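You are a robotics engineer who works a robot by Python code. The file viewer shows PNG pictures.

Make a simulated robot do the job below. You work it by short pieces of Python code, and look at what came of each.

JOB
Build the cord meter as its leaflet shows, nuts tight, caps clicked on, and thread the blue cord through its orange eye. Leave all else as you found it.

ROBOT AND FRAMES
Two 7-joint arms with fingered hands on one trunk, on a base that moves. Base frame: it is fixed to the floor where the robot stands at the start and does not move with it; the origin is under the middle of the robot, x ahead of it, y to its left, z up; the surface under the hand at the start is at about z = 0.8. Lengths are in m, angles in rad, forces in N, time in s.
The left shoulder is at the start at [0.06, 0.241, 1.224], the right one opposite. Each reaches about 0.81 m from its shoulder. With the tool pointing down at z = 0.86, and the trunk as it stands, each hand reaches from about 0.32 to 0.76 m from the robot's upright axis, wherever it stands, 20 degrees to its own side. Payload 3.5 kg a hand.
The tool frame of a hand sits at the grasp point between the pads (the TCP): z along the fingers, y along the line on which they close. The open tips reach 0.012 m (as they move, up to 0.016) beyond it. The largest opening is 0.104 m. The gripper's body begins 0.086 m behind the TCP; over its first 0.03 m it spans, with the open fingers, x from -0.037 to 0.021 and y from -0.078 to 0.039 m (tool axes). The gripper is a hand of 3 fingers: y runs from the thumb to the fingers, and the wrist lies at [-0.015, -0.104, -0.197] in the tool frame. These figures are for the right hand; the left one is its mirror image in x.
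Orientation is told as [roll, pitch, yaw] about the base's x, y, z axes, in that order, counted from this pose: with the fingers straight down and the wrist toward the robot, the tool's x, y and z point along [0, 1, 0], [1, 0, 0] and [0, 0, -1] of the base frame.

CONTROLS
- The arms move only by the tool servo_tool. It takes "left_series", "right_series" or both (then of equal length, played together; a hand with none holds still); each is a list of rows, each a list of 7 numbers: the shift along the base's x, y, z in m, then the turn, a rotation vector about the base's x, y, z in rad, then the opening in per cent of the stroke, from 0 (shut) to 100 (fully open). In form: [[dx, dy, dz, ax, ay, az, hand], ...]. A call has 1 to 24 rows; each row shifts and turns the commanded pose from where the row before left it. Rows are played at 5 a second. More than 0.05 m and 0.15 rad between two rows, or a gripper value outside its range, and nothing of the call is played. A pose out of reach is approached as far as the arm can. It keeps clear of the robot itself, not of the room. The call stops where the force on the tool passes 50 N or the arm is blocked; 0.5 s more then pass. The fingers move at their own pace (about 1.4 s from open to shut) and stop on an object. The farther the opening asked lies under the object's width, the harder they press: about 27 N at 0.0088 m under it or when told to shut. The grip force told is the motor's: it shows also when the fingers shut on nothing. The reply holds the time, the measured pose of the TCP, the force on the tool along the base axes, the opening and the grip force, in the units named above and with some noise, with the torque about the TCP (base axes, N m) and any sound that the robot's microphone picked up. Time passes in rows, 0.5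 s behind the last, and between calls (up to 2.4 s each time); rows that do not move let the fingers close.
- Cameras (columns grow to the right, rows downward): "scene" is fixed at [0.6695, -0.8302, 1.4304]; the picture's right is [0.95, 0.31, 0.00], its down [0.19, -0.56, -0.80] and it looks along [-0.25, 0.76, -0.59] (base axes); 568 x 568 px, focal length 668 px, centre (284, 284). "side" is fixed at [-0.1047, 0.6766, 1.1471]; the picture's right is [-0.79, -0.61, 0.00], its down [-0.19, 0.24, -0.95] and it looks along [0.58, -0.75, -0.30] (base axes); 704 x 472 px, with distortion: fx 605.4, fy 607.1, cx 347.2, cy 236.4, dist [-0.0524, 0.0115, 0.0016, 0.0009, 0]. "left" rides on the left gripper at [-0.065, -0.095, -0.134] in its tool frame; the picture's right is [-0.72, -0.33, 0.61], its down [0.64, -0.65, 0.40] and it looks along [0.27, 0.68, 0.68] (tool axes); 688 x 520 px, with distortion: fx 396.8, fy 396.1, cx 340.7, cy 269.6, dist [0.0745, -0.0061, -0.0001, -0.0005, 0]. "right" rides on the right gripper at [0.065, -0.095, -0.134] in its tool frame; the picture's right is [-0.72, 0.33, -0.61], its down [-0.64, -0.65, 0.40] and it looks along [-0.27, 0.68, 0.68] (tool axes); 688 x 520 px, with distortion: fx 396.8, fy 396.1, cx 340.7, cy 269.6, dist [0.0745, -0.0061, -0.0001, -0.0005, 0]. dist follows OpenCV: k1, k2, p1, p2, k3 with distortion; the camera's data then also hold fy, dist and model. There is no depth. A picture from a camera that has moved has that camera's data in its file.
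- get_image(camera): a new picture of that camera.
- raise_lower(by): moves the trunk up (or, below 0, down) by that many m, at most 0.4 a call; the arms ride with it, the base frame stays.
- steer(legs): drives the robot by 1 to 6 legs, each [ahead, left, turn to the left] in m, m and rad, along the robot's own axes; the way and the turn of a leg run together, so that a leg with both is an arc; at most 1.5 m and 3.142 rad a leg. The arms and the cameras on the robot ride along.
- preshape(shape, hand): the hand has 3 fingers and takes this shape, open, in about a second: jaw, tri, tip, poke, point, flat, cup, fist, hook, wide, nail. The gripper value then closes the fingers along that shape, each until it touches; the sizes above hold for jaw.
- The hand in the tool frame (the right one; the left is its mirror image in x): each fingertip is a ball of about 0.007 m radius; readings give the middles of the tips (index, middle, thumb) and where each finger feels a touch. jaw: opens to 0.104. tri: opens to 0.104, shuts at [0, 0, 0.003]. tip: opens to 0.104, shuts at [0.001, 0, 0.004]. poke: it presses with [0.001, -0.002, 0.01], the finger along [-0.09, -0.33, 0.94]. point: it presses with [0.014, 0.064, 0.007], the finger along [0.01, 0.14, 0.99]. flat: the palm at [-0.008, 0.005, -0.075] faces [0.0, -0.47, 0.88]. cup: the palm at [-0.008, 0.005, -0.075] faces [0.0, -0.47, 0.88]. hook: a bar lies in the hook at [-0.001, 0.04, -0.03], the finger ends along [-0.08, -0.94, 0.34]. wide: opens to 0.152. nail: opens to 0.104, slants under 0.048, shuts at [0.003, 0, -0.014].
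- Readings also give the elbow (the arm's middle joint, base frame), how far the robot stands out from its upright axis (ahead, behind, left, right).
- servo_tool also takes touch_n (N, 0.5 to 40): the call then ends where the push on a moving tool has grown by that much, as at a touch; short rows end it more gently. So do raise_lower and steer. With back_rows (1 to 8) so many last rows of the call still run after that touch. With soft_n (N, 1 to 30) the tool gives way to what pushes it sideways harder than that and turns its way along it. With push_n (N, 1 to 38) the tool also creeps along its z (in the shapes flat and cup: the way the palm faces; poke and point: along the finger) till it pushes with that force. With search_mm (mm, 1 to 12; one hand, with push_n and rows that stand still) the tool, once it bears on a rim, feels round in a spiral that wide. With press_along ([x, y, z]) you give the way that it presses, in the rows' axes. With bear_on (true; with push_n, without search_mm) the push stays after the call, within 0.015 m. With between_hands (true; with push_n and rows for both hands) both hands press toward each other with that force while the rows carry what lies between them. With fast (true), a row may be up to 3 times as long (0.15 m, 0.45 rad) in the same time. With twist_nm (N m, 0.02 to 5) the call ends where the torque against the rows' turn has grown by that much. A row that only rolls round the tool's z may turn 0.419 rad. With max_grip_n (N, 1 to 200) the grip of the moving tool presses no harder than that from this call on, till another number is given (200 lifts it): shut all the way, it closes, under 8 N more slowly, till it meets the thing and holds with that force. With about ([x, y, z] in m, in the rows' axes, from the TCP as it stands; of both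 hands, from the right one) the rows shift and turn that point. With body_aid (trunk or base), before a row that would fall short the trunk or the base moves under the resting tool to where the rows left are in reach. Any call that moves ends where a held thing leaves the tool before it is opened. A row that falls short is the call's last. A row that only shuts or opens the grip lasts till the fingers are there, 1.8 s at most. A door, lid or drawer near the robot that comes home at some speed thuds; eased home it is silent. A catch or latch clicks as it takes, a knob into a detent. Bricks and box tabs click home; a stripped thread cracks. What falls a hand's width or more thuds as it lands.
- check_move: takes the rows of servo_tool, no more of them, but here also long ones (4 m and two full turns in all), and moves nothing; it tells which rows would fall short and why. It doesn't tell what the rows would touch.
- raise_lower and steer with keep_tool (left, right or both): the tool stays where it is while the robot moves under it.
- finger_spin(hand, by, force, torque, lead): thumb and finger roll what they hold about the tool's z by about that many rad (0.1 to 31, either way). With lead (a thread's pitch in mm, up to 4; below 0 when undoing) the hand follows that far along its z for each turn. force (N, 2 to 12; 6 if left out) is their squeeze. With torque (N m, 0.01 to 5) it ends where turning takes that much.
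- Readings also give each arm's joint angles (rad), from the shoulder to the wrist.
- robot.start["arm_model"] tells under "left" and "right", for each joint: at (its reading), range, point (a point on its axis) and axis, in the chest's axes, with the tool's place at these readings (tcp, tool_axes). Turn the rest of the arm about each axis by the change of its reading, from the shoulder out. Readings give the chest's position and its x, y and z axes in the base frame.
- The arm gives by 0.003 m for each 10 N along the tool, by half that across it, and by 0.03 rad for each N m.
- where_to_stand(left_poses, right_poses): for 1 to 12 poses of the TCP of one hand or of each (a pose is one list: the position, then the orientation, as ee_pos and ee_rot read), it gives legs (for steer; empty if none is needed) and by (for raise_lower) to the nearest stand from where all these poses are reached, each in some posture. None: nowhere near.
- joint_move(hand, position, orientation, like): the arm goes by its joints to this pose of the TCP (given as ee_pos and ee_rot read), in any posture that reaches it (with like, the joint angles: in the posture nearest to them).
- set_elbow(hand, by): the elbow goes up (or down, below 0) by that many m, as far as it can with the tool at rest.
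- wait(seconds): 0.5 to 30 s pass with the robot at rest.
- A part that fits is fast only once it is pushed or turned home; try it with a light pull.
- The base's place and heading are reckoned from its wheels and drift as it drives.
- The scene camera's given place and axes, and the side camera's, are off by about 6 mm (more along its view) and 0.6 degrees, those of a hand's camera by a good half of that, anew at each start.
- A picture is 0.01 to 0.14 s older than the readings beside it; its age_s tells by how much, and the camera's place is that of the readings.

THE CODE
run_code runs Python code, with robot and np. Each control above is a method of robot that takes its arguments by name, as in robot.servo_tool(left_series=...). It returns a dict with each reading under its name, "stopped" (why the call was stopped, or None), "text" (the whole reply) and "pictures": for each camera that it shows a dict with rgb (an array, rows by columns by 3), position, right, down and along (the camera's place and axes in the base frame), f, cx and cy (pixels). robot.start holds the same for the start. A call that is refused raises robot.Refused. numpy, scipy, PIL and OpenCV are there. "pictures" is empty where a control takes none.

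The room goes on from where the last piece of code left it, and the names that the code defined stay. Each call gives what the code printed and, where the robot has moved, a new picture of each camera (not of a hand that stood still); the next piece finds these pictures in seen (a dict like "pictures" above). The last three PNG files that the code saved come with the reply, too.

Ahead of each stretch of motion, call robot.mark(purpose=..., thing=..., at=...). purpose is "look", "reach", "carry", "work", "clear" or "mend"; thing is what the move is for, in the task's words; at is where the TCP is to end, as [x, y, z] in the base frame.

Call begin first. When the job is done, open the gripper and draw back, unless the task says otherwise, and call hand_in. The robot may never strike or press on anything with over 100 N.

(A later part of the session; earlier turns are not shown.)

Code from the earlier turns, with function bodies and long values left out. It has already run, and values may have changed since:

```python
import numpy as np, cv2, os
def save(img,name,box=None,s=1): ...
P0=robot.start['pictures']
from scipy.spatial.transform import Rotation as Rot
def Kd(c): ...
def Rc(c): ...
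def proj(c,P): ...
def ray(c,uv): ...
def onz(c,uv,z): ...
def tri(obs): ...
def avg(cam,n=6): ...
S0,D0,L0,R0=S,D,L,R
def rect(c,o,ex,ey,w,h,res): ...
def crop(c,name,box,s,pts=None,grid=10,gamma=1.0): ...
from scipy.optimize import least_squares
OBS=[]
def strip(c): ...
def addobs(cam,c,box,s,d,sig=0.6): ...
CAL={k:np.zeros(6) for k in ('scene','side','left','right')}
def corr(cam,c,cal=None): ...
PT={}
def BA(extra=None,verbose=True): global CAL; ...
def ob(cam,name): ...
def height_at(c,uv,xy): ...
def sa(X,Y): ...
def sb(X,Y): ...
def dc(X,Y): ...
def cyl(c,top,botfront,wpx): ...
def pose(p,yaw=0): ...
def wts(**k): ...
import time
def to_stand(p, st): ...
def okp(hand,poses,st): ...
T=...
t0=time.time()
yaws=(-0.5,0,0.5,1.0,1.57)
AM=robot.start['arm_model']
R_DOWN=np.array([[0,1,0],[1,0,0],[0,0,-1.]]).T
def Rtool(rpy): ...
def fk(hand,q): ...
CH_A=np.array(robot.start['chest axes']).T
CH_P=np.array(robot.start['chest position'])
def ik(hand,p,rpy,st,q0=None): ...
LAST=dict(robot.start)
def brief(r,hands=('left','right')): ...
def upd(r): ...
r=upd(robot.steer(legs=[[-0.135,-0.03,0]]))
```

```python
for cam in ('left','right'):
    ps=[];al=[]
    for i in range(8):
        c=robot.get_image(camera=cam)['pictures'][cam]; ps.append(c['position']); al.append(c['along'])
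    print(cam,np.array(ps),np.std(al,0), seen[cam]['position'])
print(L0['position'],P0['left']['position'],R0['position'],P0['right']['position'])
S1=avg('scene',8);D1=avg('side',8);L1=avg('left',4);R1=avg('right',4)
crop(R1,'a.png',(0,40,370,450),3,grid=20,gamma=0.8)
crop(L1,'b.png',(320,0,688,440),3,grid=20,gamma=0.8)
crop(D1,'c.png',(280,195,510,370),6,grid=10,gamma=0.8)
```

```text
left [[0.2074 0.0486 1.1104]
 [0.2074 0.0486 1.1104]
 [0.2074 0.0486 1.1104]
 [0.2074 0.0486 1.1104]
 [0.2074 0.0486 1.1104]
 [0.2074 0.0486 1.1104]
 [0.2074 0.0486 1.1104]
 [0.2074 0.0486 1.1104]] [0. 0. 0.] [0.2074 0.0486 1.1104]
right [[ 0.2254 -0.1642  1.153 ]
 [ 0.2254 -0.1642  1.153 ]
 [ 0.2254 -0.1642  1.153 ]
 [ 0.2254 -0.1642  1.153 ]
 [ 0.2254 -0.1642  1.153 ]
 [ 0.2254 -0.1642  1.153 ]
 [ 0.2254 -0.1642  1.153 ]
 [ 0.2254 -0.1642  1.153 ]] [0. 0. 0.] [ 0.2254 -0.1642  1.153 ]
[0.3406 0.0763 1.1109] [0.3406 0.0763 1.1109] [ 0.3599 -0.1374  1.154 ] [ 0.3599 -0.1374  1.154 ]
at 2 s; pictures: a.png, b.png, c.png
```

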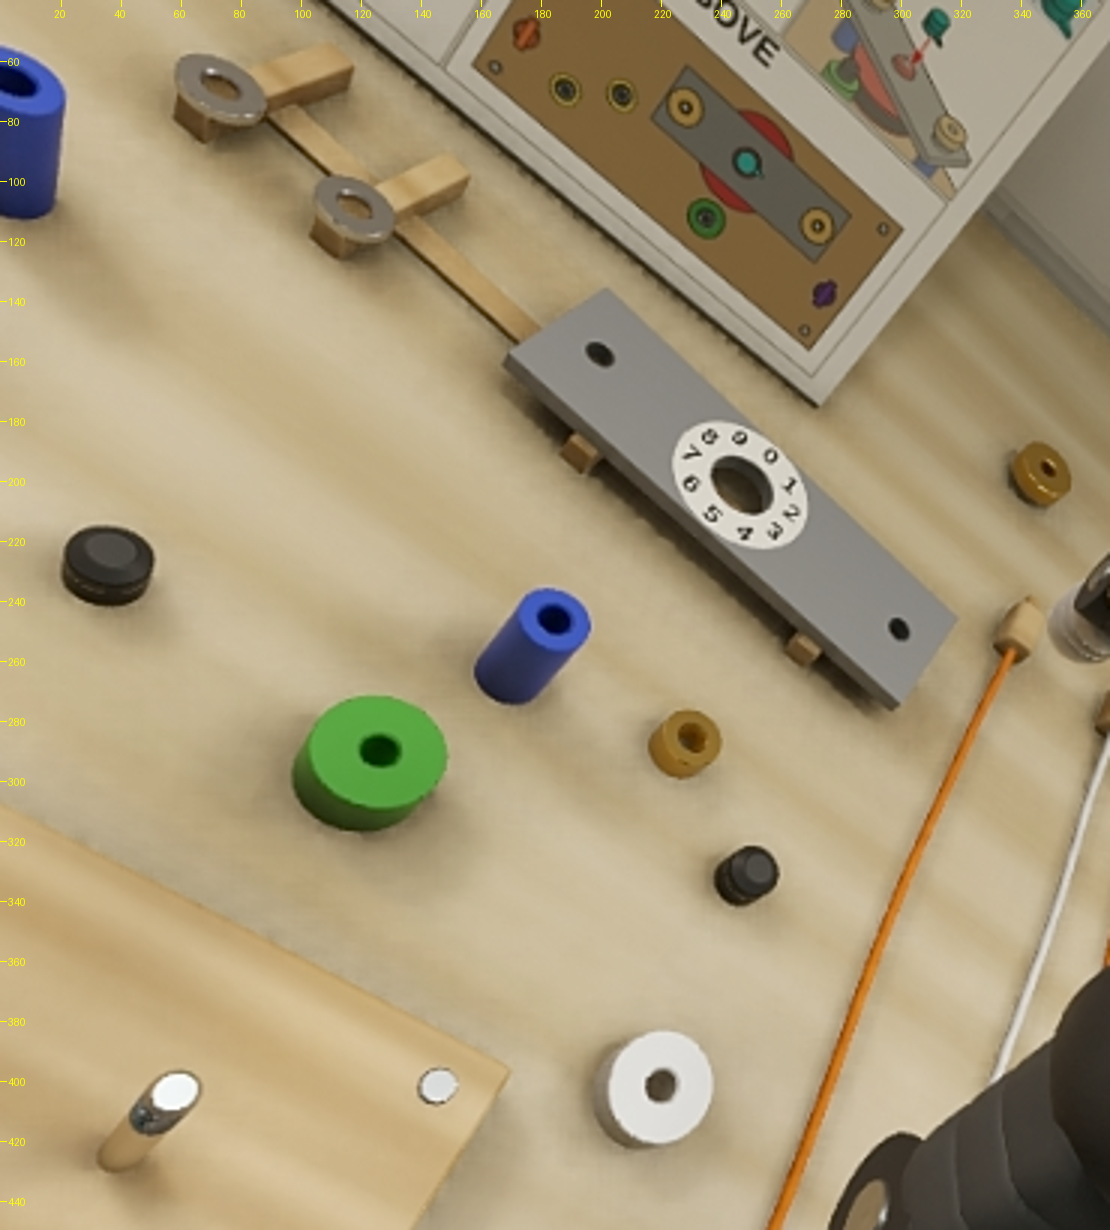

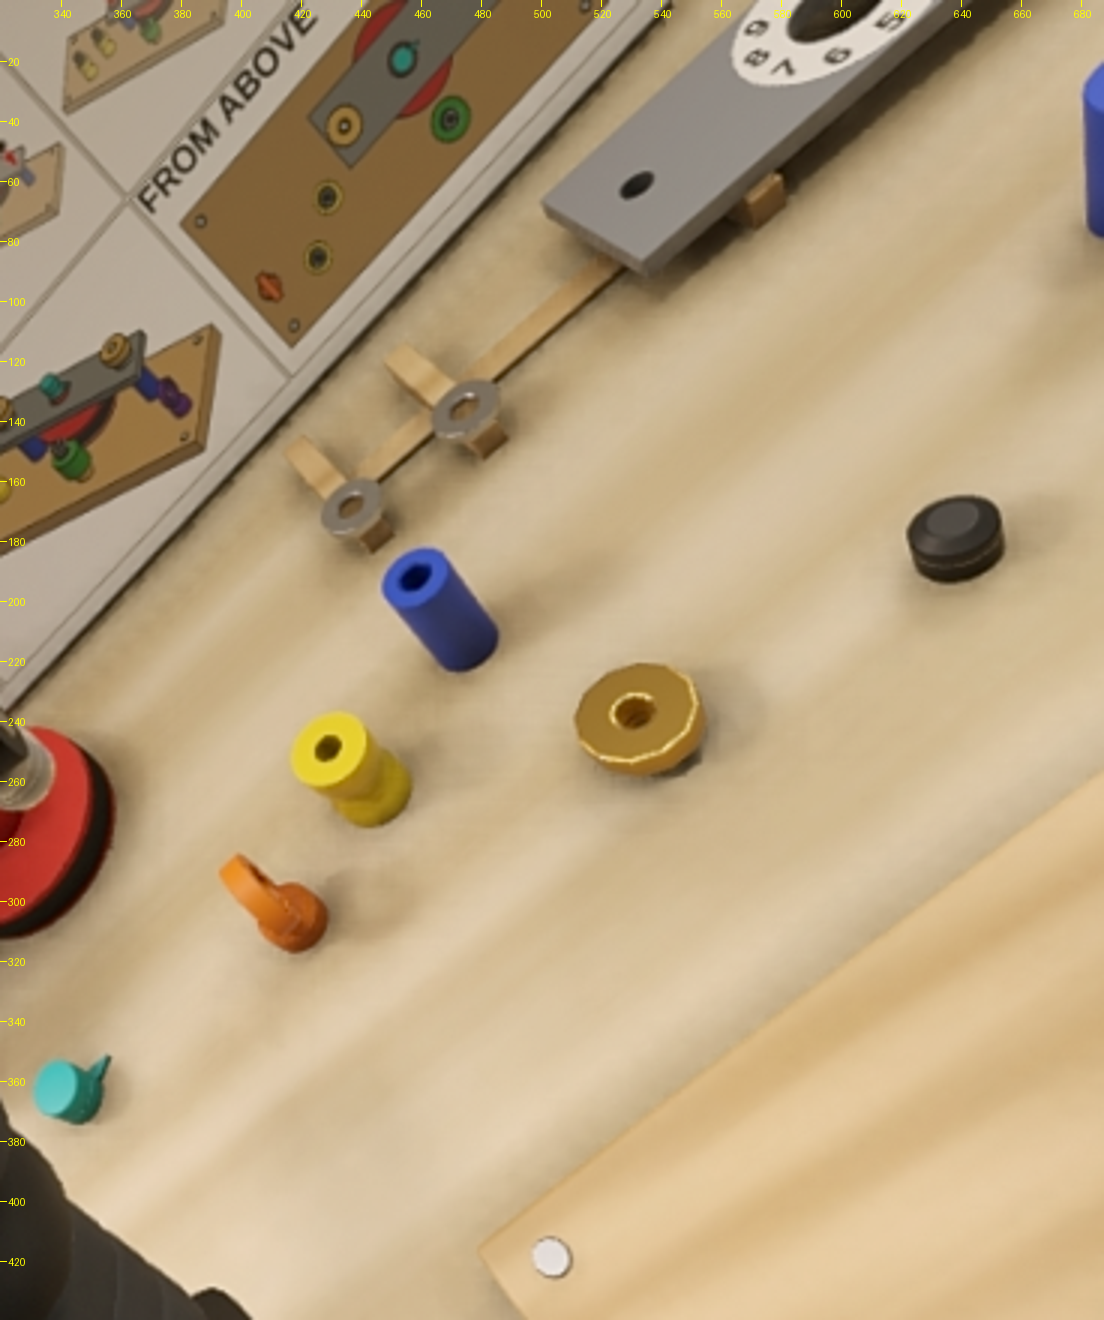

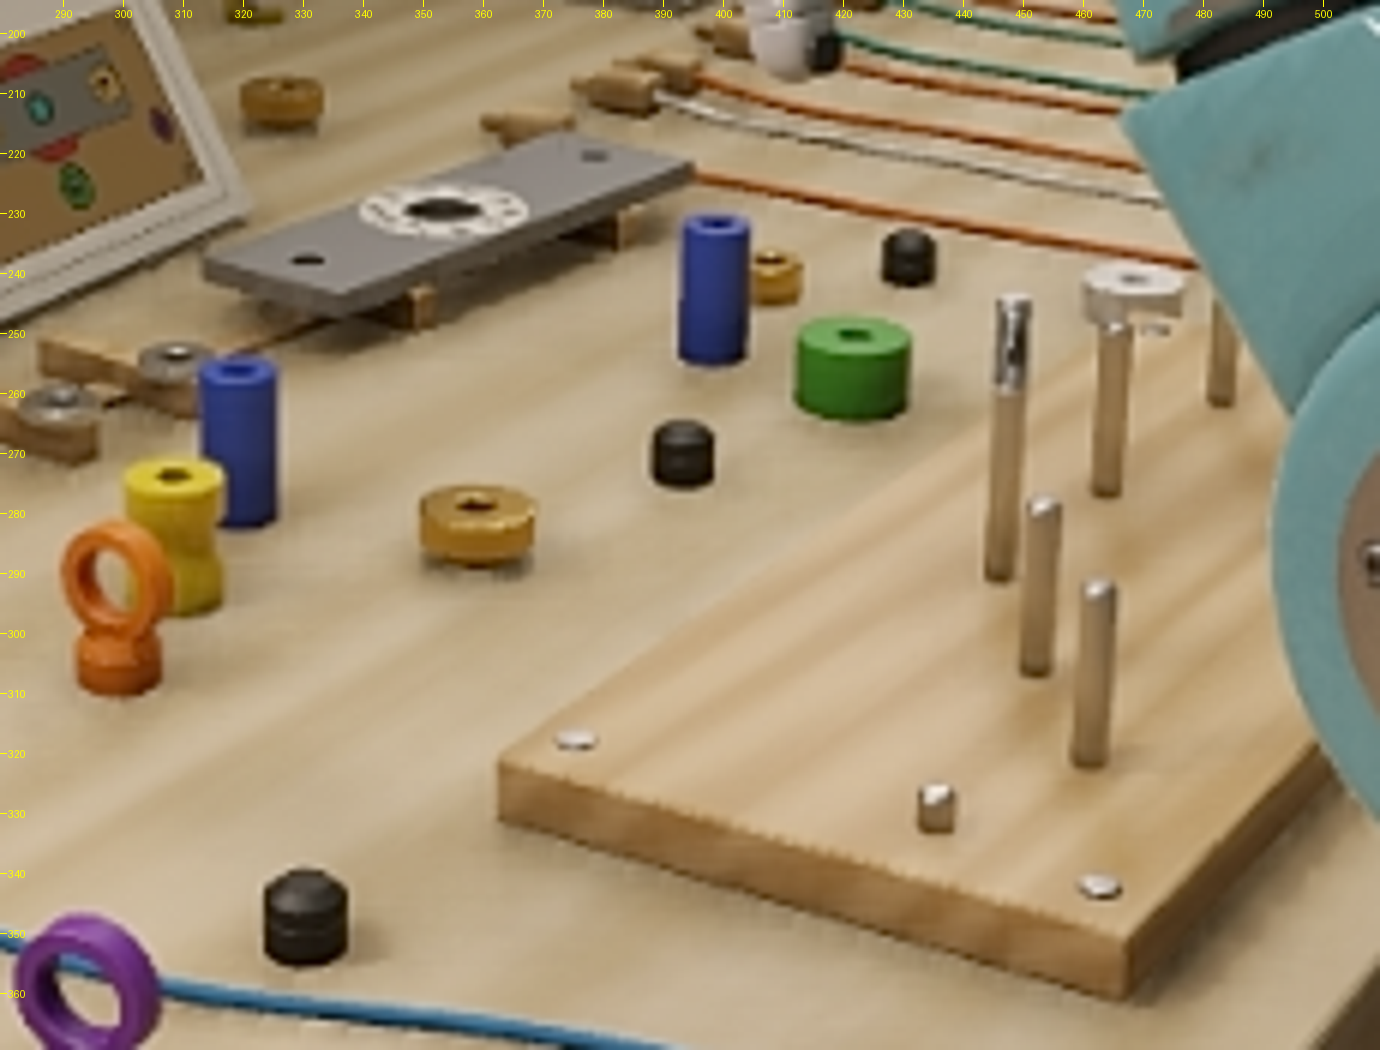

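```python
from scipy.sparse import lil_matrix
PICS={}   # id -> dict(cam,c,epoch)
OB={}     # (pic,name)->(uv,sig)
EPOCH=1; EP_BASE={0:np.zeros(2),1:np.array([-0.135,-0.03])}; DR={0:np.zeros(3),1:np.zeros(3)}
PN={}     # per picture pose noise
def addpic(pid,cam,c,epoch=None):
    PICS[pid]=dict(cam=cam,c=c,epoch=EPOCH if epoch is None else epoch); PN.setdefault(pid,np.zeros(6))
def add(pid,box,s,d,sig=0.5):
    for k,(X,Y) in d.items(): OB[(pid,k)]=(np.array([X/s-.5+box[0],Y/s-.5+box[1]]),sig)
addpic('S','scene',S0,0);addpic('D','side',D0,0);addpic('L0','left',L0,0);addpic('R0','right',R0,0)
for o in OBS: OB[({'scene':'S','side':'D','left':'L0','right':'R0'}[o[0]],o[2])]=(o[3],0.5)
addpic('L1','left',L1);addpic('R1','right',R1)
add('R1',(0,40),3,dict(wash1=(220,87),wash2=(354,207),phL=(599,353),phC=(742,484),phR=(898,628),pFL=(606,288),pFR=(958,619),pNL=(510,351),pNR=(900,702),nutR=(1048,468),capM=(107,549),green=(379,750),blueR=(554,619),brass=(692,738),capR=(758,868),white=(661,1085),scFR=(437,1086),bFR=(510,1072),PRt=(174,1091),lBL=(473,62),lBR=(810,351),lTR=(903,229)))
add('L1',(320,0),3,dict(phL=(636,184),pFL=(542,203),pNL=(645,261),wash2=(464,407),wash1=(350,505),blueL=(415,577),yel1=(328,748),nutL=(634,712),capM=(951,518),teal=(56,1090),scFL=(551,1257),bFL=(479,1251),lTL=(181,224),lBL=(292,347)))
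add('D',(280,195),6,dict(phR=(595,156),phC=(443,209),blueR=(717,223),brass=(772,258),capR=(909,233),green=(854,335),white=(1134,278),capM=(683,426),nutL=(477,504),PLt=(1014,299),PLb=(999,577),Wt=(1116,322),Wb=(1106,492),Y2t=(1044,500),Y1t=(1099,584),PRb=(1221,402),scFR=(1154,329),Y2b=(1036,671),Y1b=(1089,763),SOt=(937,790),SOb=(936,827),scFL=(576,739)))
def Rz(a): return np.array([[np.cos(a),-np.sin(a),0],[np.sin(a),np.cos(a),0],[0,0,1.]])
def r2w(p,e=None,dr=None):
    e=EPOCH if e is None else e; d=(DR if dr is None else dr)[e]; b=np.r_[EP_BASE[e],0]
    return (np.array(p,float)-b)@Rz(d[2]).T+b+[d[0],d[1],0]
def w2r(p,e=None):
    e=EPOCH if e is None else e; d=DR[e]; b=np.r_[EP_BASE[e],0]
    return (np.array(p,float)-b-[d[0],d[1],0])@Rz(d[2])+b
def camw(pid,cal=None,dr=None,pn=None):
    P=PICS[pid]; c=corr(P['cam'],P['c'],cal)
    if P['cam'] in('left','right'):
        n=(PN if pn is None else pn)[pid]; d=(DR if dr is None else dr)[P['epoch']]
        c['position']=r2w(c['position']+n[:3],P['epoch'],dr)
        M=Rz(d[2])@Rot.from_rotvec(n[3:]).as_matrix()
        for k in('right','down','along'): c[k]=M@c[k]
    return c
SIG_P,SIG_R=0.0005,0.0008
VERT=[(n+'t',n+'b') for n in ('Y1','Y2','PL','G','W','PR','SO','SP')]
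SAMEZ=[['Y1b','Y2b','PLb','Gb','Wb','PRb','SOb','SPb','bFL','bFR'],['scFL','scFR'],['PLt','PRt'],['Y1t','Y2t'],['capL','capM','capR'],['blueL','blueR'],['nutL','nutR'],['wash1','wash2'],['phL','phC','phR','pNL','pNR','pFL','pFR'],['SOt','SPt']]
PRI={}  # name -> (xyz, sigma xyz) in world
def BA(verbose=True):
    cnt={}
    for (p,n) in OB: cnt[n]=cnt.get(n,0)+1
    names=sorted(n for n in cnt if cnt[n]>1 or n in PRI or any(n in v for v in VERT))
    hp=[p for p in PICS if PICS[p]['cam'] in('left','right') and any(k[0]==p for k in OB)]
    eps=[e for e in DR if e>0]
    idx={};x0=[];k=0
    def reg(key,v):
        nonlocal k; idx[key]=slice(k,k+len(v)); x0.append(np.array(v,float)); k+=len(v)
    for c in CAL: reg(('c',c),CAL[c])
    for e in eps: reg(('e',e),DR[e])
    for p in hp: reg(('n',p),PN[p])
    for n in names:
        if n not in PT:
            o=[(camw(p),OB[(p,m)][0]) for (p,m) in OB if m==n]
            PT[n]=tri(o)[0] if len(o)>1 else onz(o[0][0],o[0][1],0.85 if n.endswith('t') else 0.8185)
        reg(('p',n),PT[n])
    x0=np.concatenate(x0); blocks=[]
    grp={p:[n for (q,n) in OB if q==p and n in names] for p in PICS}; grp={p:g for p,g in grp.items() if g}
    def un(x):
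        dr={0:np.zeros(3)}; dr.update({e:x[idx[('e',e)]] for e in eps})
        return {c:x[idx[('c',c)]] for c in CAL},dr,{p:x[idx[('n',p)]] for p in hp},{n:x[idx[('p',n)]] for n in names}
    def f(x,deps=None):
        cal,dr,pn,pt=un(x); r=[]
        def put(v,keys):
            r.append(np.atleast_1d(v))
            if deps is not None: deps.append((len(r[-1]),keys))
        for p,g in grp.items():
            uv=proj(camw(p,cal,dr,pn),[pt[n] for n in g]); P=PICS[p]
            base=[('c',P['cam'])]+([('n',p)]+([('e',P['epoch'])] if P['epoch']>0 else []) if p in hp else [])
            for n,u in zip(g,uv): put((u-OB[(p,n)][0])/OB[(p,n)][1],base+[('p',n)])
        for c in cal: put(cal[c]/(np.array([.004,.004,.007,.007,.007,.007])*(1 if c in('scene','side') else .55)),[('c',c)])
        for e in eps: put(dr[e]/np.array([.003,.003,.006])/np.sqrt(e),[('e',e)])
        for p in hp: put(pn[p]/np.array([SIG_P]*3+[SIG_R]*3),[('n',p)])
        for a,b in VERT:
            if a in pt and b in pt: put((pt[a]-pt[b])[:2]/0.0002,[('p',a),('p',b)])
        for g in SAMEZ:
            g=[n for n in g if n in pt]
            for n in g[1:]: put((pt[n][2]-pt[g[0]][2])/0.0005,[('p',n),('p',g[0])])
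        for n,(v,sg) in PRI.items():
            if n in pt: put((pt[n]-v)/sg,[('p',n)])
        return np.concatenate(r)
    deps=[];r0=f(x0,deps); J=lil_matrix((len(r0),len(x0)),dtype=int); i=0
    for m,keys in deps:
        for key in keys: J[i:i+m,idx[key]]=1
        i+=m
    from scipy.optimize._numdiff import approx_derivative,group_columns
    J=J.tocsr(); gc=group_columns(J); x=x0.copy()
    for it in range(8):
        r=f(x); A=approx_derivative(f,x,method='2-point',abs_step=1e-7,f0=r,sparsity=(J,gc)).toarray()
        w=1/np.sqrt(1+(r/2)**2); Hh=(A*w[:,None]).T@A+np.eye(len(x))*1e1
        dx=-np.linalg.solve(Hh,(A*w[:,None]).T@r); x=x+dx
        if np.abs(dx).max()<1e-5: break
    r=f(x); cal,dr,pn,pt=un(x); C=np.linalg.inv(Hh)
    for c in cal: CAL[c]=cal[c].copy()
    DR.update({e:v.copy() for e,v in dr.items()}); PN.update({p:v.copy() for p,v in pn.items()}); PT.update({n:v.copy() for n,v in pt.items()})
    global SD; SD={k:np.sqrt(np.diag(C)[s]) for k,s in idx.items()}
    ol=[(p,n) for p,g in grp.items() for n in g]; rr=r[:2*len(ol)].reshape(-1,2)
    if verbose:
        for c in CAL: print(c,CAL[c],'+-',SD[('c',c)])
        print('drift',DR[EPOCH],'+-',SD[('e',EPOCH)],'rms %.2f'%np.sqrt((rr**2).mean()),[(o,np.round(v*OB[o][1],1)) for o,v in zip(ol,rr) if np.abs(v).max()>2.5])
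BA()
for k in sorted(PT):
    if ('p',k) in SD: print(k,w2r(PT[k]),SD[('p',k)])
print({k:v for k,v in PN.items()})
```

```text
scene [ 0.0016 -0.0065 -0.0084 -0.0053 -0.0019 -0.0053] +- [0.0028 0.0027 0.005  0.0019 0.0024 0.0026]
side [ 0.0015 -0.0008  0.0043  0.0026  0.0015 -0.0038] +- [0.0026 0.0024 0.0046 0.0017 0.0022 0.0023]
left [-0.0019 -0.0007  0.0006 -0.0008  0.0002 -0.0017] +- [0.0017 0.0017 0.0022 0.0027 0.0029 0.0023]
right [-0.002   0.0031  0.0043  0.0015  0.0029  0.0013] +- [0.0017 0.0017 0.0022 0.0025 0.0027 0.0022]
drift [-0.0006 -0.0013 -0.0006] +- [0.0009 0.001  0.0014] rms 0.49 []
Gb [ 0.2118 -0.0909  0.8184] [0.0023 0.0022 0.0025]
Gt [ 0.2118 -0.0909  0.8572] [0.0023 0.0022 0.0027]
PLb [ 0.2667 -0.0234  0.8186] [0.002  0.0019 0.0025]
PLt [ 0.2667 -0.0234  0.8863] [0.002  0.0019 0.0023]
PRb [ 0.2781 -0.1626  0.8186] [0.002  0.0018 0.0025]
PRt [ 0.2781 -0.1626  0.8863] [0.002  0.0018 0.0023]
SOb [0.2153 0.0954 0.8184] [0.0021 0.002  0.0025]
SOt [0.2153 0.0954 0.8258] [0.0021 0.002  0.0025]
SPb [ 0.2394 -0.2051  0.8185] [0.0022 0.0021 0.0025]
SPt [ 0.2394 -0.2051  0.8258] [0.0022 0.0021 0.0025]
Wb [ 0.2722 -0.0864  0.8186] [0.002  0.0019 0.0025]
Wt [ 0.2722 -0.0864  0.8625] [0.002  0.0019 0.0024]
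Y1b [0.2046 0.0509 0.8184] [0.0021 0.002  0.0025]
Y1t [0.2046 0.0509 0.8577] [0.0021 0.002  0.0024]
Y2b [0.2353 0.0175 0.8185] [0.0021 0.0019 0.0025]
Y2t [0.2353 0.0174 0.8578] [0.0021 0.0019 0.0024]
bFL [0.3031 0.1226 0.8178] [0.002  0.0019 0.0025]
bFR [ 0.3309 -0.2174  0.8179] [0.002  0.002  0.0025]
blueL [0.4543 0.0274 0.8435] [0.002  0.0017 0.0024]
blueR [ 0.4277 -0.1489  0.8433] [0.002  0.0018 0.0024]
brass [ 0.443  -0.2022  0.8158] [0.002  0.0019 0.0025]
capL [0.3016 0.1875 0.8176] [0.0021 0.0022 0.0025]
capM [ 0.3818 -0.0639  0.8178] [0.002  0.0017 0.0024]
capR [ 0.4191 -0.2427  0.8177] [0.002  0.002  0.0025]
cordend [0.1539 0.17   0.8045] [0.0023 0.0023 0.0026]
green [ 0.3767 -0.1401  0.823 ] [0.002  0.0018 0.0025]
lBL [ 0.6009 -0.0008  0.8239] [0.0024 0.0018 0.0025]
lBR [ 0.6147 -0.1454  0.8234] [0.0024 0.0019 0.0025]
lTL [0.6301 0.002  0.8754] [0.0025 0.0018 0.0023]
lTR [ 0.6422 -0.1422  0.8763] [0.0027 0.0019 0.0025]
nutL [0.3916 0.0117 0.818 ] [0.002  0.0017 0.0025]
nutR [ 0.6767 -0.2558  0.8182] [0.0027 0.0022 0.0025]
pFL [ 0.5623 -0.0825  0.8232] [0.0023 0.0018 0.0025]
pFR [ 0.557  -0.2546  0.8236] [0.0023 0.0021 0.0025]
pNL [ 0.5093 -0.081   0.8238] [0.0021 0.0018 0.0025]
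pNR [ 0.5044 -0.2528  0.8235] [0.0021 0.0021 0.0025]
phC [ 0.5334 -0.1607  0.824 ] [0.0022 0.0019 0.0025]
phL [ 0.5356 -0.0981  0.8238] [0.0022 0.0018 0.0024]
phR [ 0.531  -0.2369  0.8239] [0.0022 0.0021 0.0025]
scFL [0.2933 0.1087 0.8197] [0.002  0.0019 0.0025]
scFR [ 0.3188 -0.2048  0.8195] [0.002  0.0019 0.0025]
teal [0.4109 0.2111 0.8193] [0.0021 0.0022 0.0025]
wash1 [0.5197 0.0235 0.8197] [0.0022 0.0018 0.0025]
wash2 [ 0.518  -0.0212  0.8196] [0.0021 0.0018 0.0025]
wheel [0.5161 0.1888 0.8505] [0.0022 0.0021 0.0024]
white [ 0.3498 -0.2537  0.8148] [0.002  0.0021 0.0025]
yel1 [0.4325 0.0767 0.8361] [0.002  0.0018 0.0025]
yel2 [ 0.7763 -0.3616  0.839 ] [0.004  0.0033 0.003 ]
{'S': array([0., 0., 0., 0., 0., 0.]), 'D': array([0., 0., 0., 0., 0., 0.]), 'L0': array([ 0.0004, -0.0002,  0.0004, -0.0004, -0.0005,  0.0002]), 'R0': array([-0.0004,  0.0003, -0.0002,  0.0003,  0.0003, -0.0001]), 'L1': array([-0.0003,  0.0003, -0.0003,  0.0004,  0.0005, -0.0002]), 'R1': array([ 0.0003, -0.0003,  0.0001, -0.0003, -0.0002,  0.0001])}
at 2 s; pictures: none, as the robot has not moved
```

```python
CAM_P={'right':np.array([0.065,-0.095,-0.134]),'left':np.array([-0.065,-0.095,-0.134])}
_r=np.array([[-0.7189,0.3264,-0.6137],[-0.6413,-0.6521,0.4043],[-0.2682,0.6843,0.6781]]); U,_,Vt=np.linalg.svd(_r); _r=U@Vt
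CAM_R={'right':_r,'left':np.array([_r[0]*[1,-1,-1],_r[1]*[-1,1,1],_r[2]*[-1,1,1]])}
def tool_from_cam(hand,c):
    Rt=Rc(c).T@CAM_R[hand]; U,_,Vt=np.linalg.svd(Rt); Rt=U@Vt
    return np.array(c['position'])-Rt@CAM_P[hand],Rt
def rpy_of(Rt): return Rot.from_matrix(Rt@R_DOWN.T).as_euler('xyz')
CMD={};OPEN={'left':100.,'right':100.}; LOG=[]
def meas(hand):
    c=robot.get_image(camera=hand)['pictures'][hand]; p,Rt=tool_from_cam(hand,c)
    return p,Rt
def resync(hand):
    p,Rt=meas(hand); CMD[hand]=[p,Rt]
for h in('left','right'): resync(h); print(h,CMD[h][0],rpy_of(CMD[h][1]))
def path_rows(hand,wps,v=0.035,w=0.12,blend=0.03,n=None,ease=(True,True),start=None):
    """wps: list of (pos, rpy or yaw or None, opening or None); smooth path, returns rows"""
    p0,R0_=CMD[hand] if start is None else start
    Ps=[np.array(p0,float)];Rs=[R0_];Os=[OPEN[hand]]
    for p,o,g in wps:
        Ps.append(np.array(p,float)); Rs.append(Rs[-1] if o is None else Rtool([0,0,o] if np.isscalar(o) else o)); Os.append(Os[-1] if g is None else g)
    rv=[Rot.from_matrix(Rs[i+1]@Rs[i].T).as_rotvec() for i in range(len(wps))]
    Ls=np.array([max(np.linalg.norm(Ps[i+1]-Ps[i])/v,np.linalg.norm(rv[i])/w,1e-3) for i in range(len(wps))]); cum=np.r_[0,np.cumsum(Ls)]
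    def prog(s):  # progress of each segment, corners rounded
        b=blend/v; out=[]
        for i in range(len(wps)):
            def ramp(x,bb):
                return max(x,0) if (bb<=0 or abs(x)>=bb) else (x+bb)**2/(4*bb)
            b0=0 if i==0 else min(b,Ls[i-1]*.5,Ls[i]*.5); b1=0 if i==len(wps)-1 else min(b,Ls[i]*.5,Ls[i+1]*.5)
            out.append((ramp(s-cum[i],b0)-ramp(s-cum[i+1],b1))/Ls[i])
        return np.array(out)
    if n is None: n=int(np.ceil(cum[-1]+0.9*sum(ease)))
    n=max(n,1); sp=np.ones(n)
    if n>=3:
        if ease[0]: sp[0]=.4; sp[1]=min(sp[1],.8)
        if ease[1]: sp[-1]=.3; sp[-2]=min(sp[-2],.7)
    ss=np.cumsum(sp)/sp.sum()*cum[-1]; rows=[];pp=Ps[0];RR=Rs[0]
    for s in ss:
        u=prog(s); p=Ps[0]+sum(u[i]*(Ps[i+1]-Ps[i]) for i in range(len(wps))); Rm=Rs[0]
        for i in range(len(wps)): Rm=Rot.from_rotvec(rv[i]*u[i]).as_matrix()@Rm
        g=Os[0]+sum(min(1,u[i]*1.5)*(Os[i+1]-Os[i]) for i in range(len(wps)))
        rows.append([*(p-pp),*Rot.from_matrix(Rm@RR.T).as_rotvec(),float(np.clip(g,0,100))]); pp=p;RR=Rm
    return [[float(x) for x in r] for r in rows]
def play(rows,quiet=False,**kw):
    """rows: dict hand->rows"""
    n=max(len(r) for r in rows.values())
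    for h in rows: rows[h]=list(rows[h])+[[0,0,0,0,0,0,rows[h][-1][6]]]*(n-len(rows[h]))
    for i in range(0,n,24):
        part={h:r[i:i+24] for h,r in rows.items()}
        r=upd(robot.servo_tool(**{h+'_series':x for h,x in part.items()},**kw))
        for h,x in part.items():
            for row in x: CMD[h]=[CMD[h][0]+np.array(row[:3]),Rot.from_rotvec(row[3:6]).as_matrix()@CMD[h][1]]
            OPEN[h]=x[-1][6]
        if r['stopped']: break
    for h in rows:
        c=r['pictures'].get(h) or robot.get_image(camera=h)['pictures'][h]
        p,Rt=tool_from_cam(h,c); LOG.append((h,CMD[h][0].copy(),p,np.array(r[h+'_ee_pos']),rpy_of(Rt),np.array(r[h+'_ee_rot']),r['stopped']))
        if not quiet: print('%s t=%.1f cmd %s cam %s ee %s rpy %s F %s T %s w %.4f gf %.1f'%(h,r['time'],CMD[h][0],p,np.array(r[h+'_ee_pos']),rpy_of(Rt).round(3),r[h+'_force'],r[h+'_torque'],r[h+'_width'],r[h+'_grip_force']))
        if r['stopped'] or any(k in kw for k in('push_n','soft_n','body_aid')): CMD[h]=[p,Rt]
    if r['stopped']: print('STOPPED:',r['stopped'])
    known=('time','left_','right_','trunk','robot x','stands','chest')
    ex=[l for l in r['text'].split('\n') if not l.startswith(known)]
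    if ex: print('  >>',' | '.join(ex))
    return r
def check(hand,rows):
    out=robot.check_move(**{hand+'_series':rows[:24]})['text'].split('\n')[0]; return out
def go(hand,wps,chk=True,**kw):
    pk={k:kw.pop(k) for k in('v','w','blend','n','ease') if k in kw}
    rows=path_rows(hand,wps,**pk)
    if chk:
        t=check(hand,rows)
        if not t.startswith('every row'): print('NOT RUN:',t); return None
    return play({hand:rows},**kw)
def pct(wd): return wd/0.104*100
def P(n): return w2r(PT[n])
b=P('brass')
robot.mark(purpose='reach',thing='brass spacer',at=[b[0],b[1],0.816])
r=go('right',[([b[0],b[1],0.86],0.3,pct(0.036))]); print(r['right_fingertips'],r['right_joint angles'])
```

```text
left [0.3021 0.1138 0.9763] [-0.0015  0.0001  0.0038]
right [ 0.3205 -0.2291  1.019 ] [-0.0001 -0.0001  0.001 ]
right t=3.8 cmd [ 0.443  -0.2022  0.86  ] cam [ 0.4432 -0.2022  0.8629] ee [ 0.4415 -0.2017  0.8595] rpy [-0.003 -0.001  0.296] F [-0.2, 0.9, 0.3] T [-0.02, -0.01, 0.0] w 0.0343 gf 0.0
  >> right joints allow a turn about the tool's z of: [2.094, -1.396]
[[0.007, 0.0242, 0.0037], [-0.0112, 0.0248, 0.0041], [0.0007, -0.0259, 0.0023]] [0.71, 0.414, -0.592, 1.557, 0.494, -1.22, 0.262]
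at 4 s; pictures: scene, right, side
```

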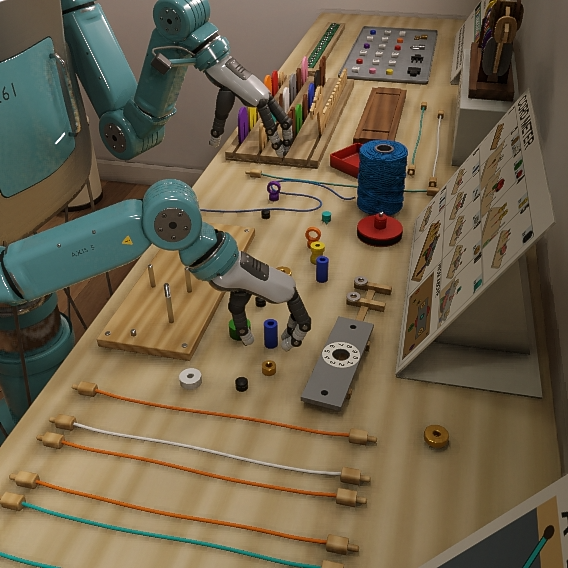

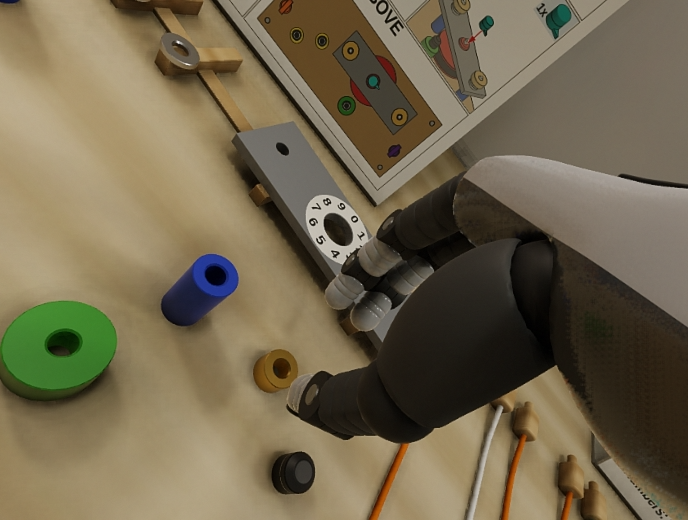

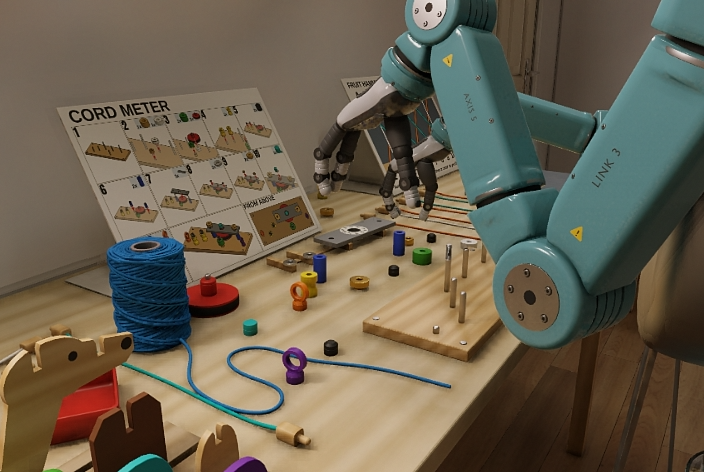

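```python
R2=avg('right',3); print(tool_from_cam('right',R2)[0],R2['age_s'],seen['right']['position'],R2['position'])
addpic('R2','right',R2)
def tipsw(hand,pose=None,tips=None):
    p,Rt=CMD[hand] if pose is None else pose
    return np.array(LAST[hand+'_fingertips'] if tips is None else tips)@Rt.T+p
def camtool(hand,c):
    c=dict(c); c['position']=CAM_P[hand]; c['right'],c['down'],c['along']=CAM_R[hand]; return corr(hand,c)
ct=camtool('right',R2); uv=proj(ct,LAST['right_fingertips']); print(uv)
names=['green','blueR','brass','capR','phL','phC','wash2','pFL','pNL','lBL','lBR','lTR']
pp=proj(camw('R2'),[PT[n] for n in names]); print(dict(zip(names,pp.round(1).tolist())))
crop(R2,'a.png',(190,240,410,500),5,np.r_[uv,pp],gamma=0.8)
crop(R2,'b.png',(30,0,460,380),3,pp,grid=20,gamma=0.8)
S2=avg('scene',4); crop(S2,'c.png',(220,300,330,400),10,proj(camw('S'),[r2w(t) for t in tipsw('right')]),gamma=0.8)
```

```text
[ 0.4432 -0.2022  0.8629] 0.025 [ 0.3331 -0.1674  0.9966] [ 0.3331 -0.1674  0.9966]
[[337.6637 294.6333]
 [364.7605 317.6209]
 [307.8603 394.9085]]
{'green': [60.4, 342.3], 'blueR': [212.8, 274.9], 'brass': [278.8, 367.7], 'capR': [299.8, 470.4], 'phL': [279.9, 148.4], 'phC': [335.8, 228.8], 'wash2': [178.0, 49.4], 'pFL': [290.4, 121.7], 'pNL': [233.7, 133.6], 'lBL': [255.6, 17.2], 'lBR': [378.2, 176.8], 'lTR': [440.6, 123.2]}
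at 4 s; pictures: a.png, b.png, c.png
```

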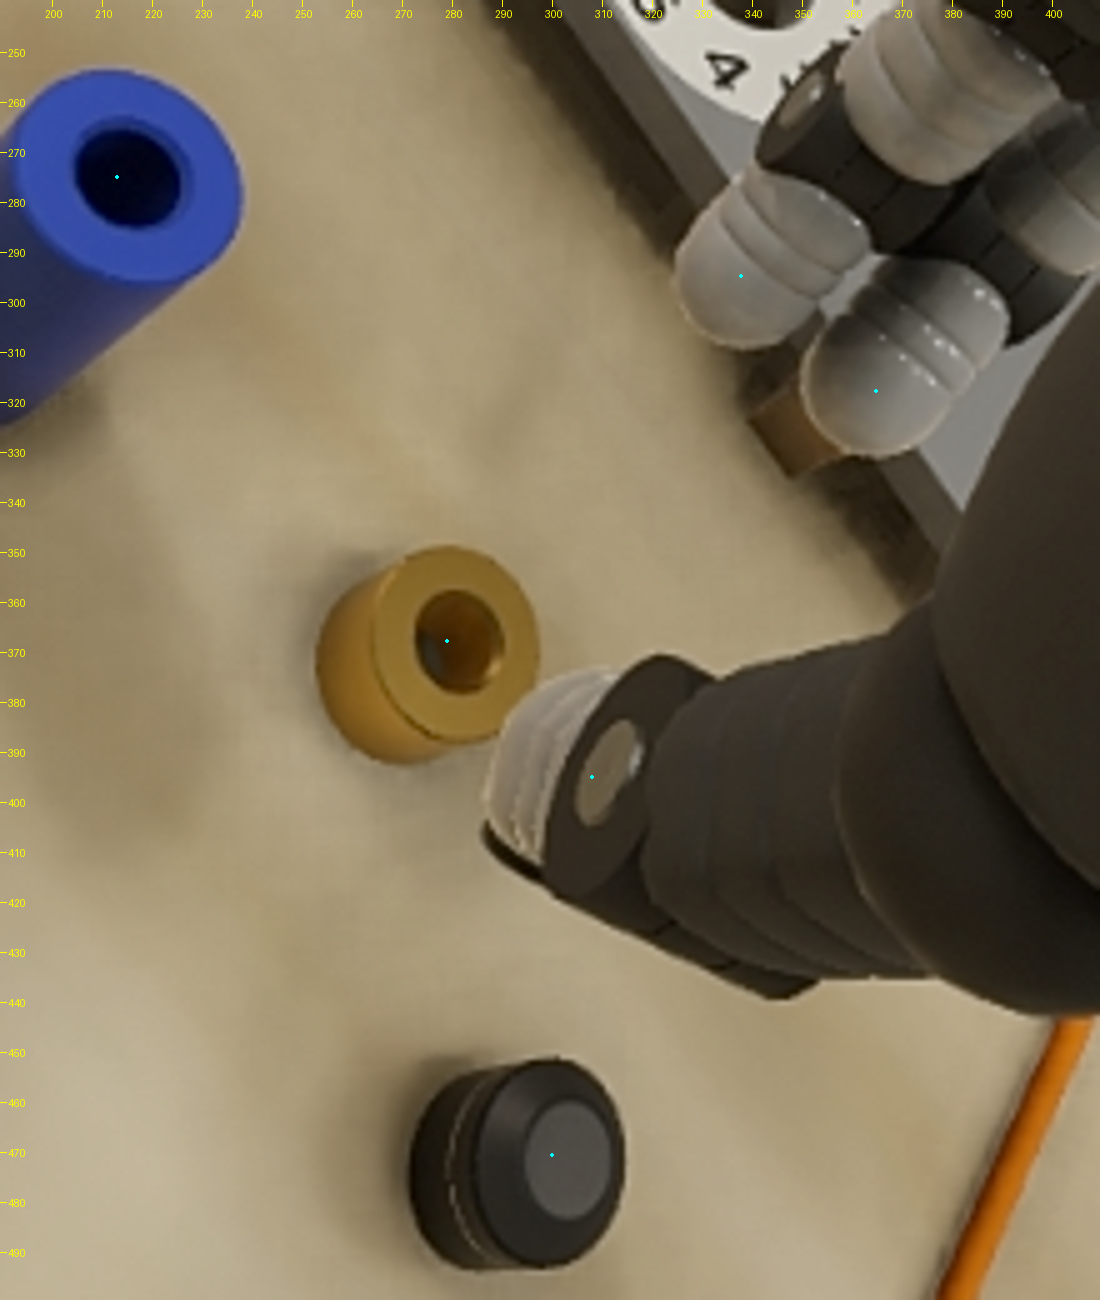

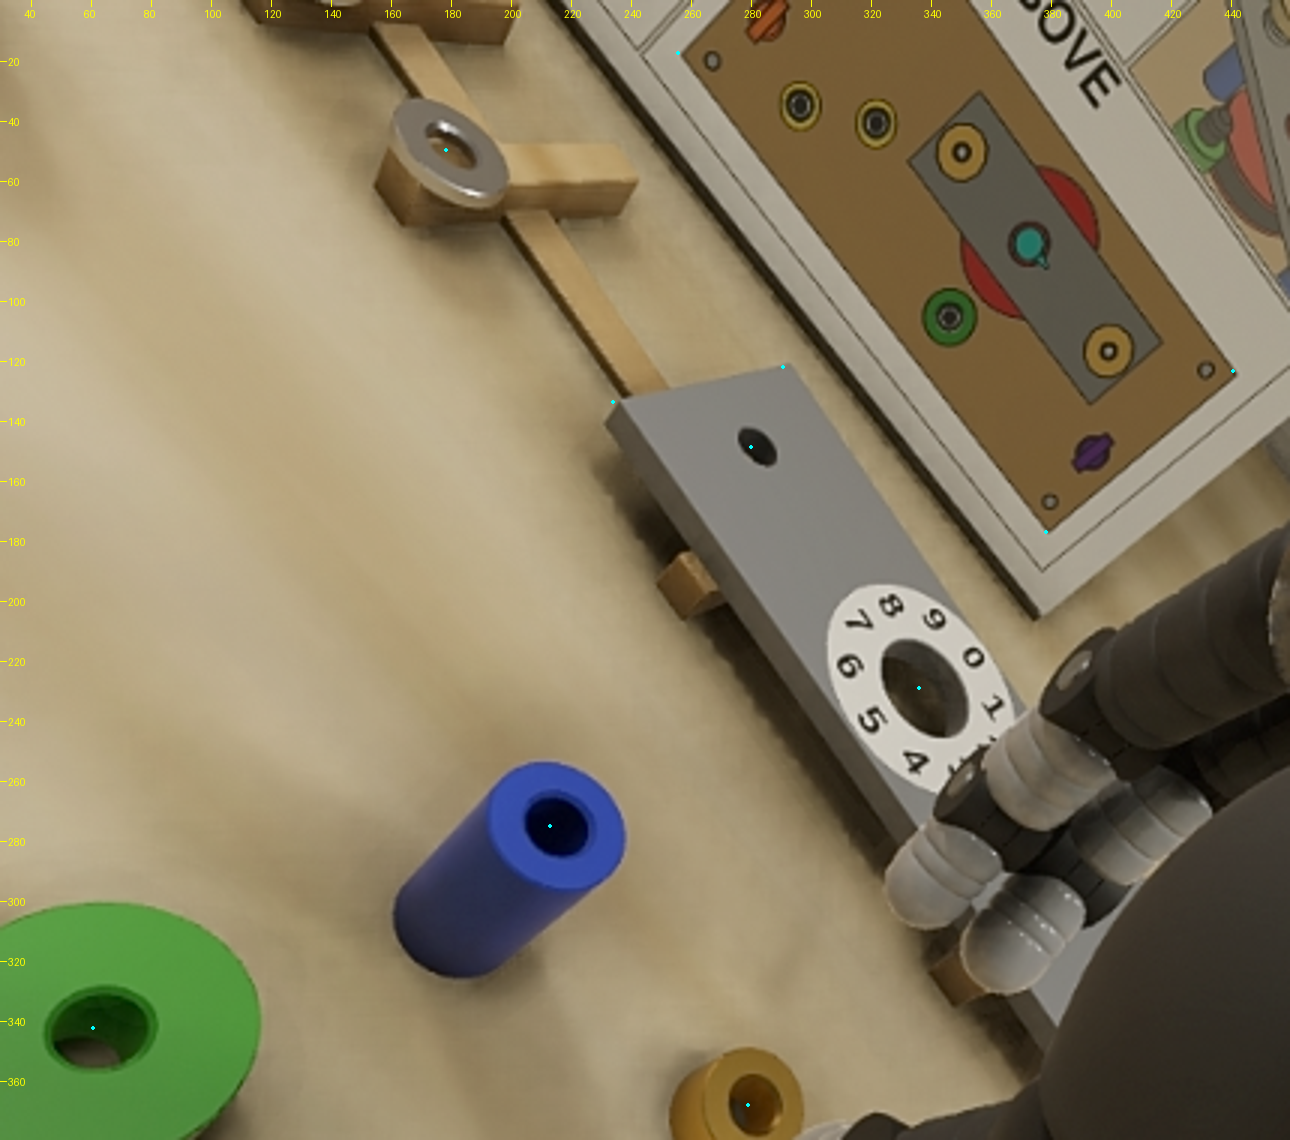

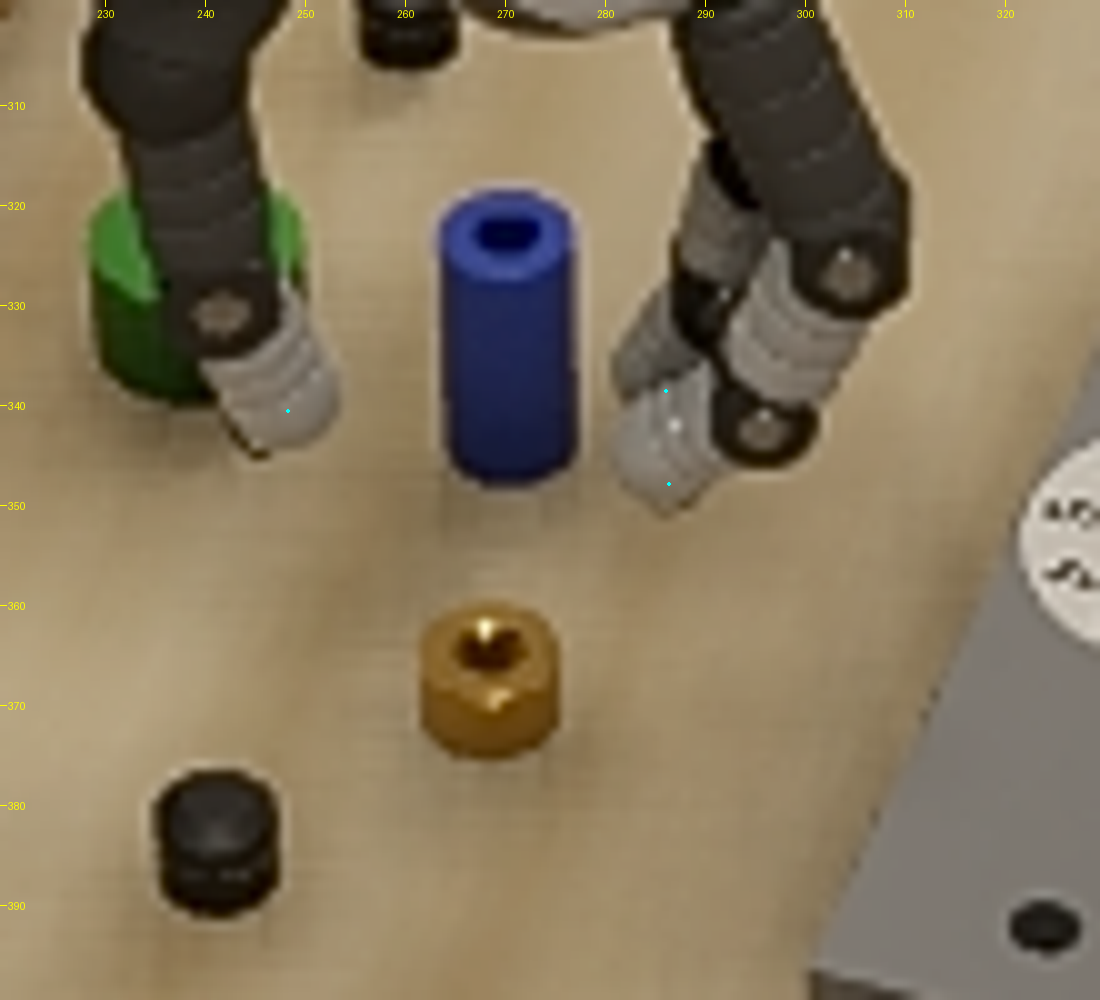

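```python
add('R2',(190,240),5,dict(blueR=(128,176),brass=(457,644),capR=(567,1160)))
add('R2',(30,0),3,dict(green=(100,1028),phL=(757,446),phC=(925,688),wash2=(451,149),pFL=(789,363),pNL=(620,401),lBL=(681,53),lBR=(1049,532),lTR=(1238,374)))
TIPOBS=[('right',np.array([0.007,0.0242,0.0037]),np.array([338.5,295.1])),('right',np.array([-0.0112,0.0248,0.0041]),np.array([364.5,316.5])),
        ('right',np.array([0.0062,0.058,0.0035]),np.array([361.3,248.8])),('right',np.array([-0.0106,0.059,0.0039]),np.array([383.0,269.7]))]
import inspect
src=inspect.getsource(BA) if False else None
def camtool(hand,c,cal=None):
    c=dict(c); c['position']=CAM_P[hand]; c['right'],c['down'],c['along']=CAM_R[hand]; return corr(hand,c,cal)
for h,t,uv in TIPOBS: print(proj(camtool(h,R2),t)-uv)
BA()
for h,t,uv in TIPOBS: print(proj(camtool(h,R2),t)-uv)
print(PN['R2'],P('brass'),P('Gt'))
```

```text
[[-0.8363 -0.4667]]
[[0.2605 1.1209]]
[[-0.8749  2.1267]]
[[-0.5824  0.6866]]
scene [ 0.0024 -0.0076 -0.0054 -0.005  -0.0017 -0.0058] +- [0.0027 0.0025 0.0036 0.0018 0.0024 0.0025]
side [ 0.0011 -0.0017  0.0078  0.0026  0.0015 -0.0036] +- [0.0024 0.0022 0.0032 0.0016 0.0022 0.0022]
left [-0.0021 -0.0013  0.0012 -0.0012 -0.0006 -0.0012] +- [0.0016 0.0015 0.002  0.0026 0.0028 0.0022]
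right [-0.0029  0.0026  0.0049  0.001   0.0013  0.001 ] +- [0.0016 0.0015 0.002  0.0022 0.0023 0.0021]
drift [-0.0002 -0.001  -0.0006] +- [0.0007 0.0009 0.0012] rms 0.51 [(('D', 'pFL'), array([-0.4, -1.3]))]
[[0.4738 0.8388]]
[[1.6059 2.4565]]
[[0.2682 3.1779]]
[[0.5779 1.7595]]
[-0.0001  0.0002 -0.0003  0.0001 -0.      0.0001] [ 0.443  -0.2018  0.8168] [ 0.2126 -0.0908  0.8582]
at 4 s; pictures: none, as the robot has not moved
```

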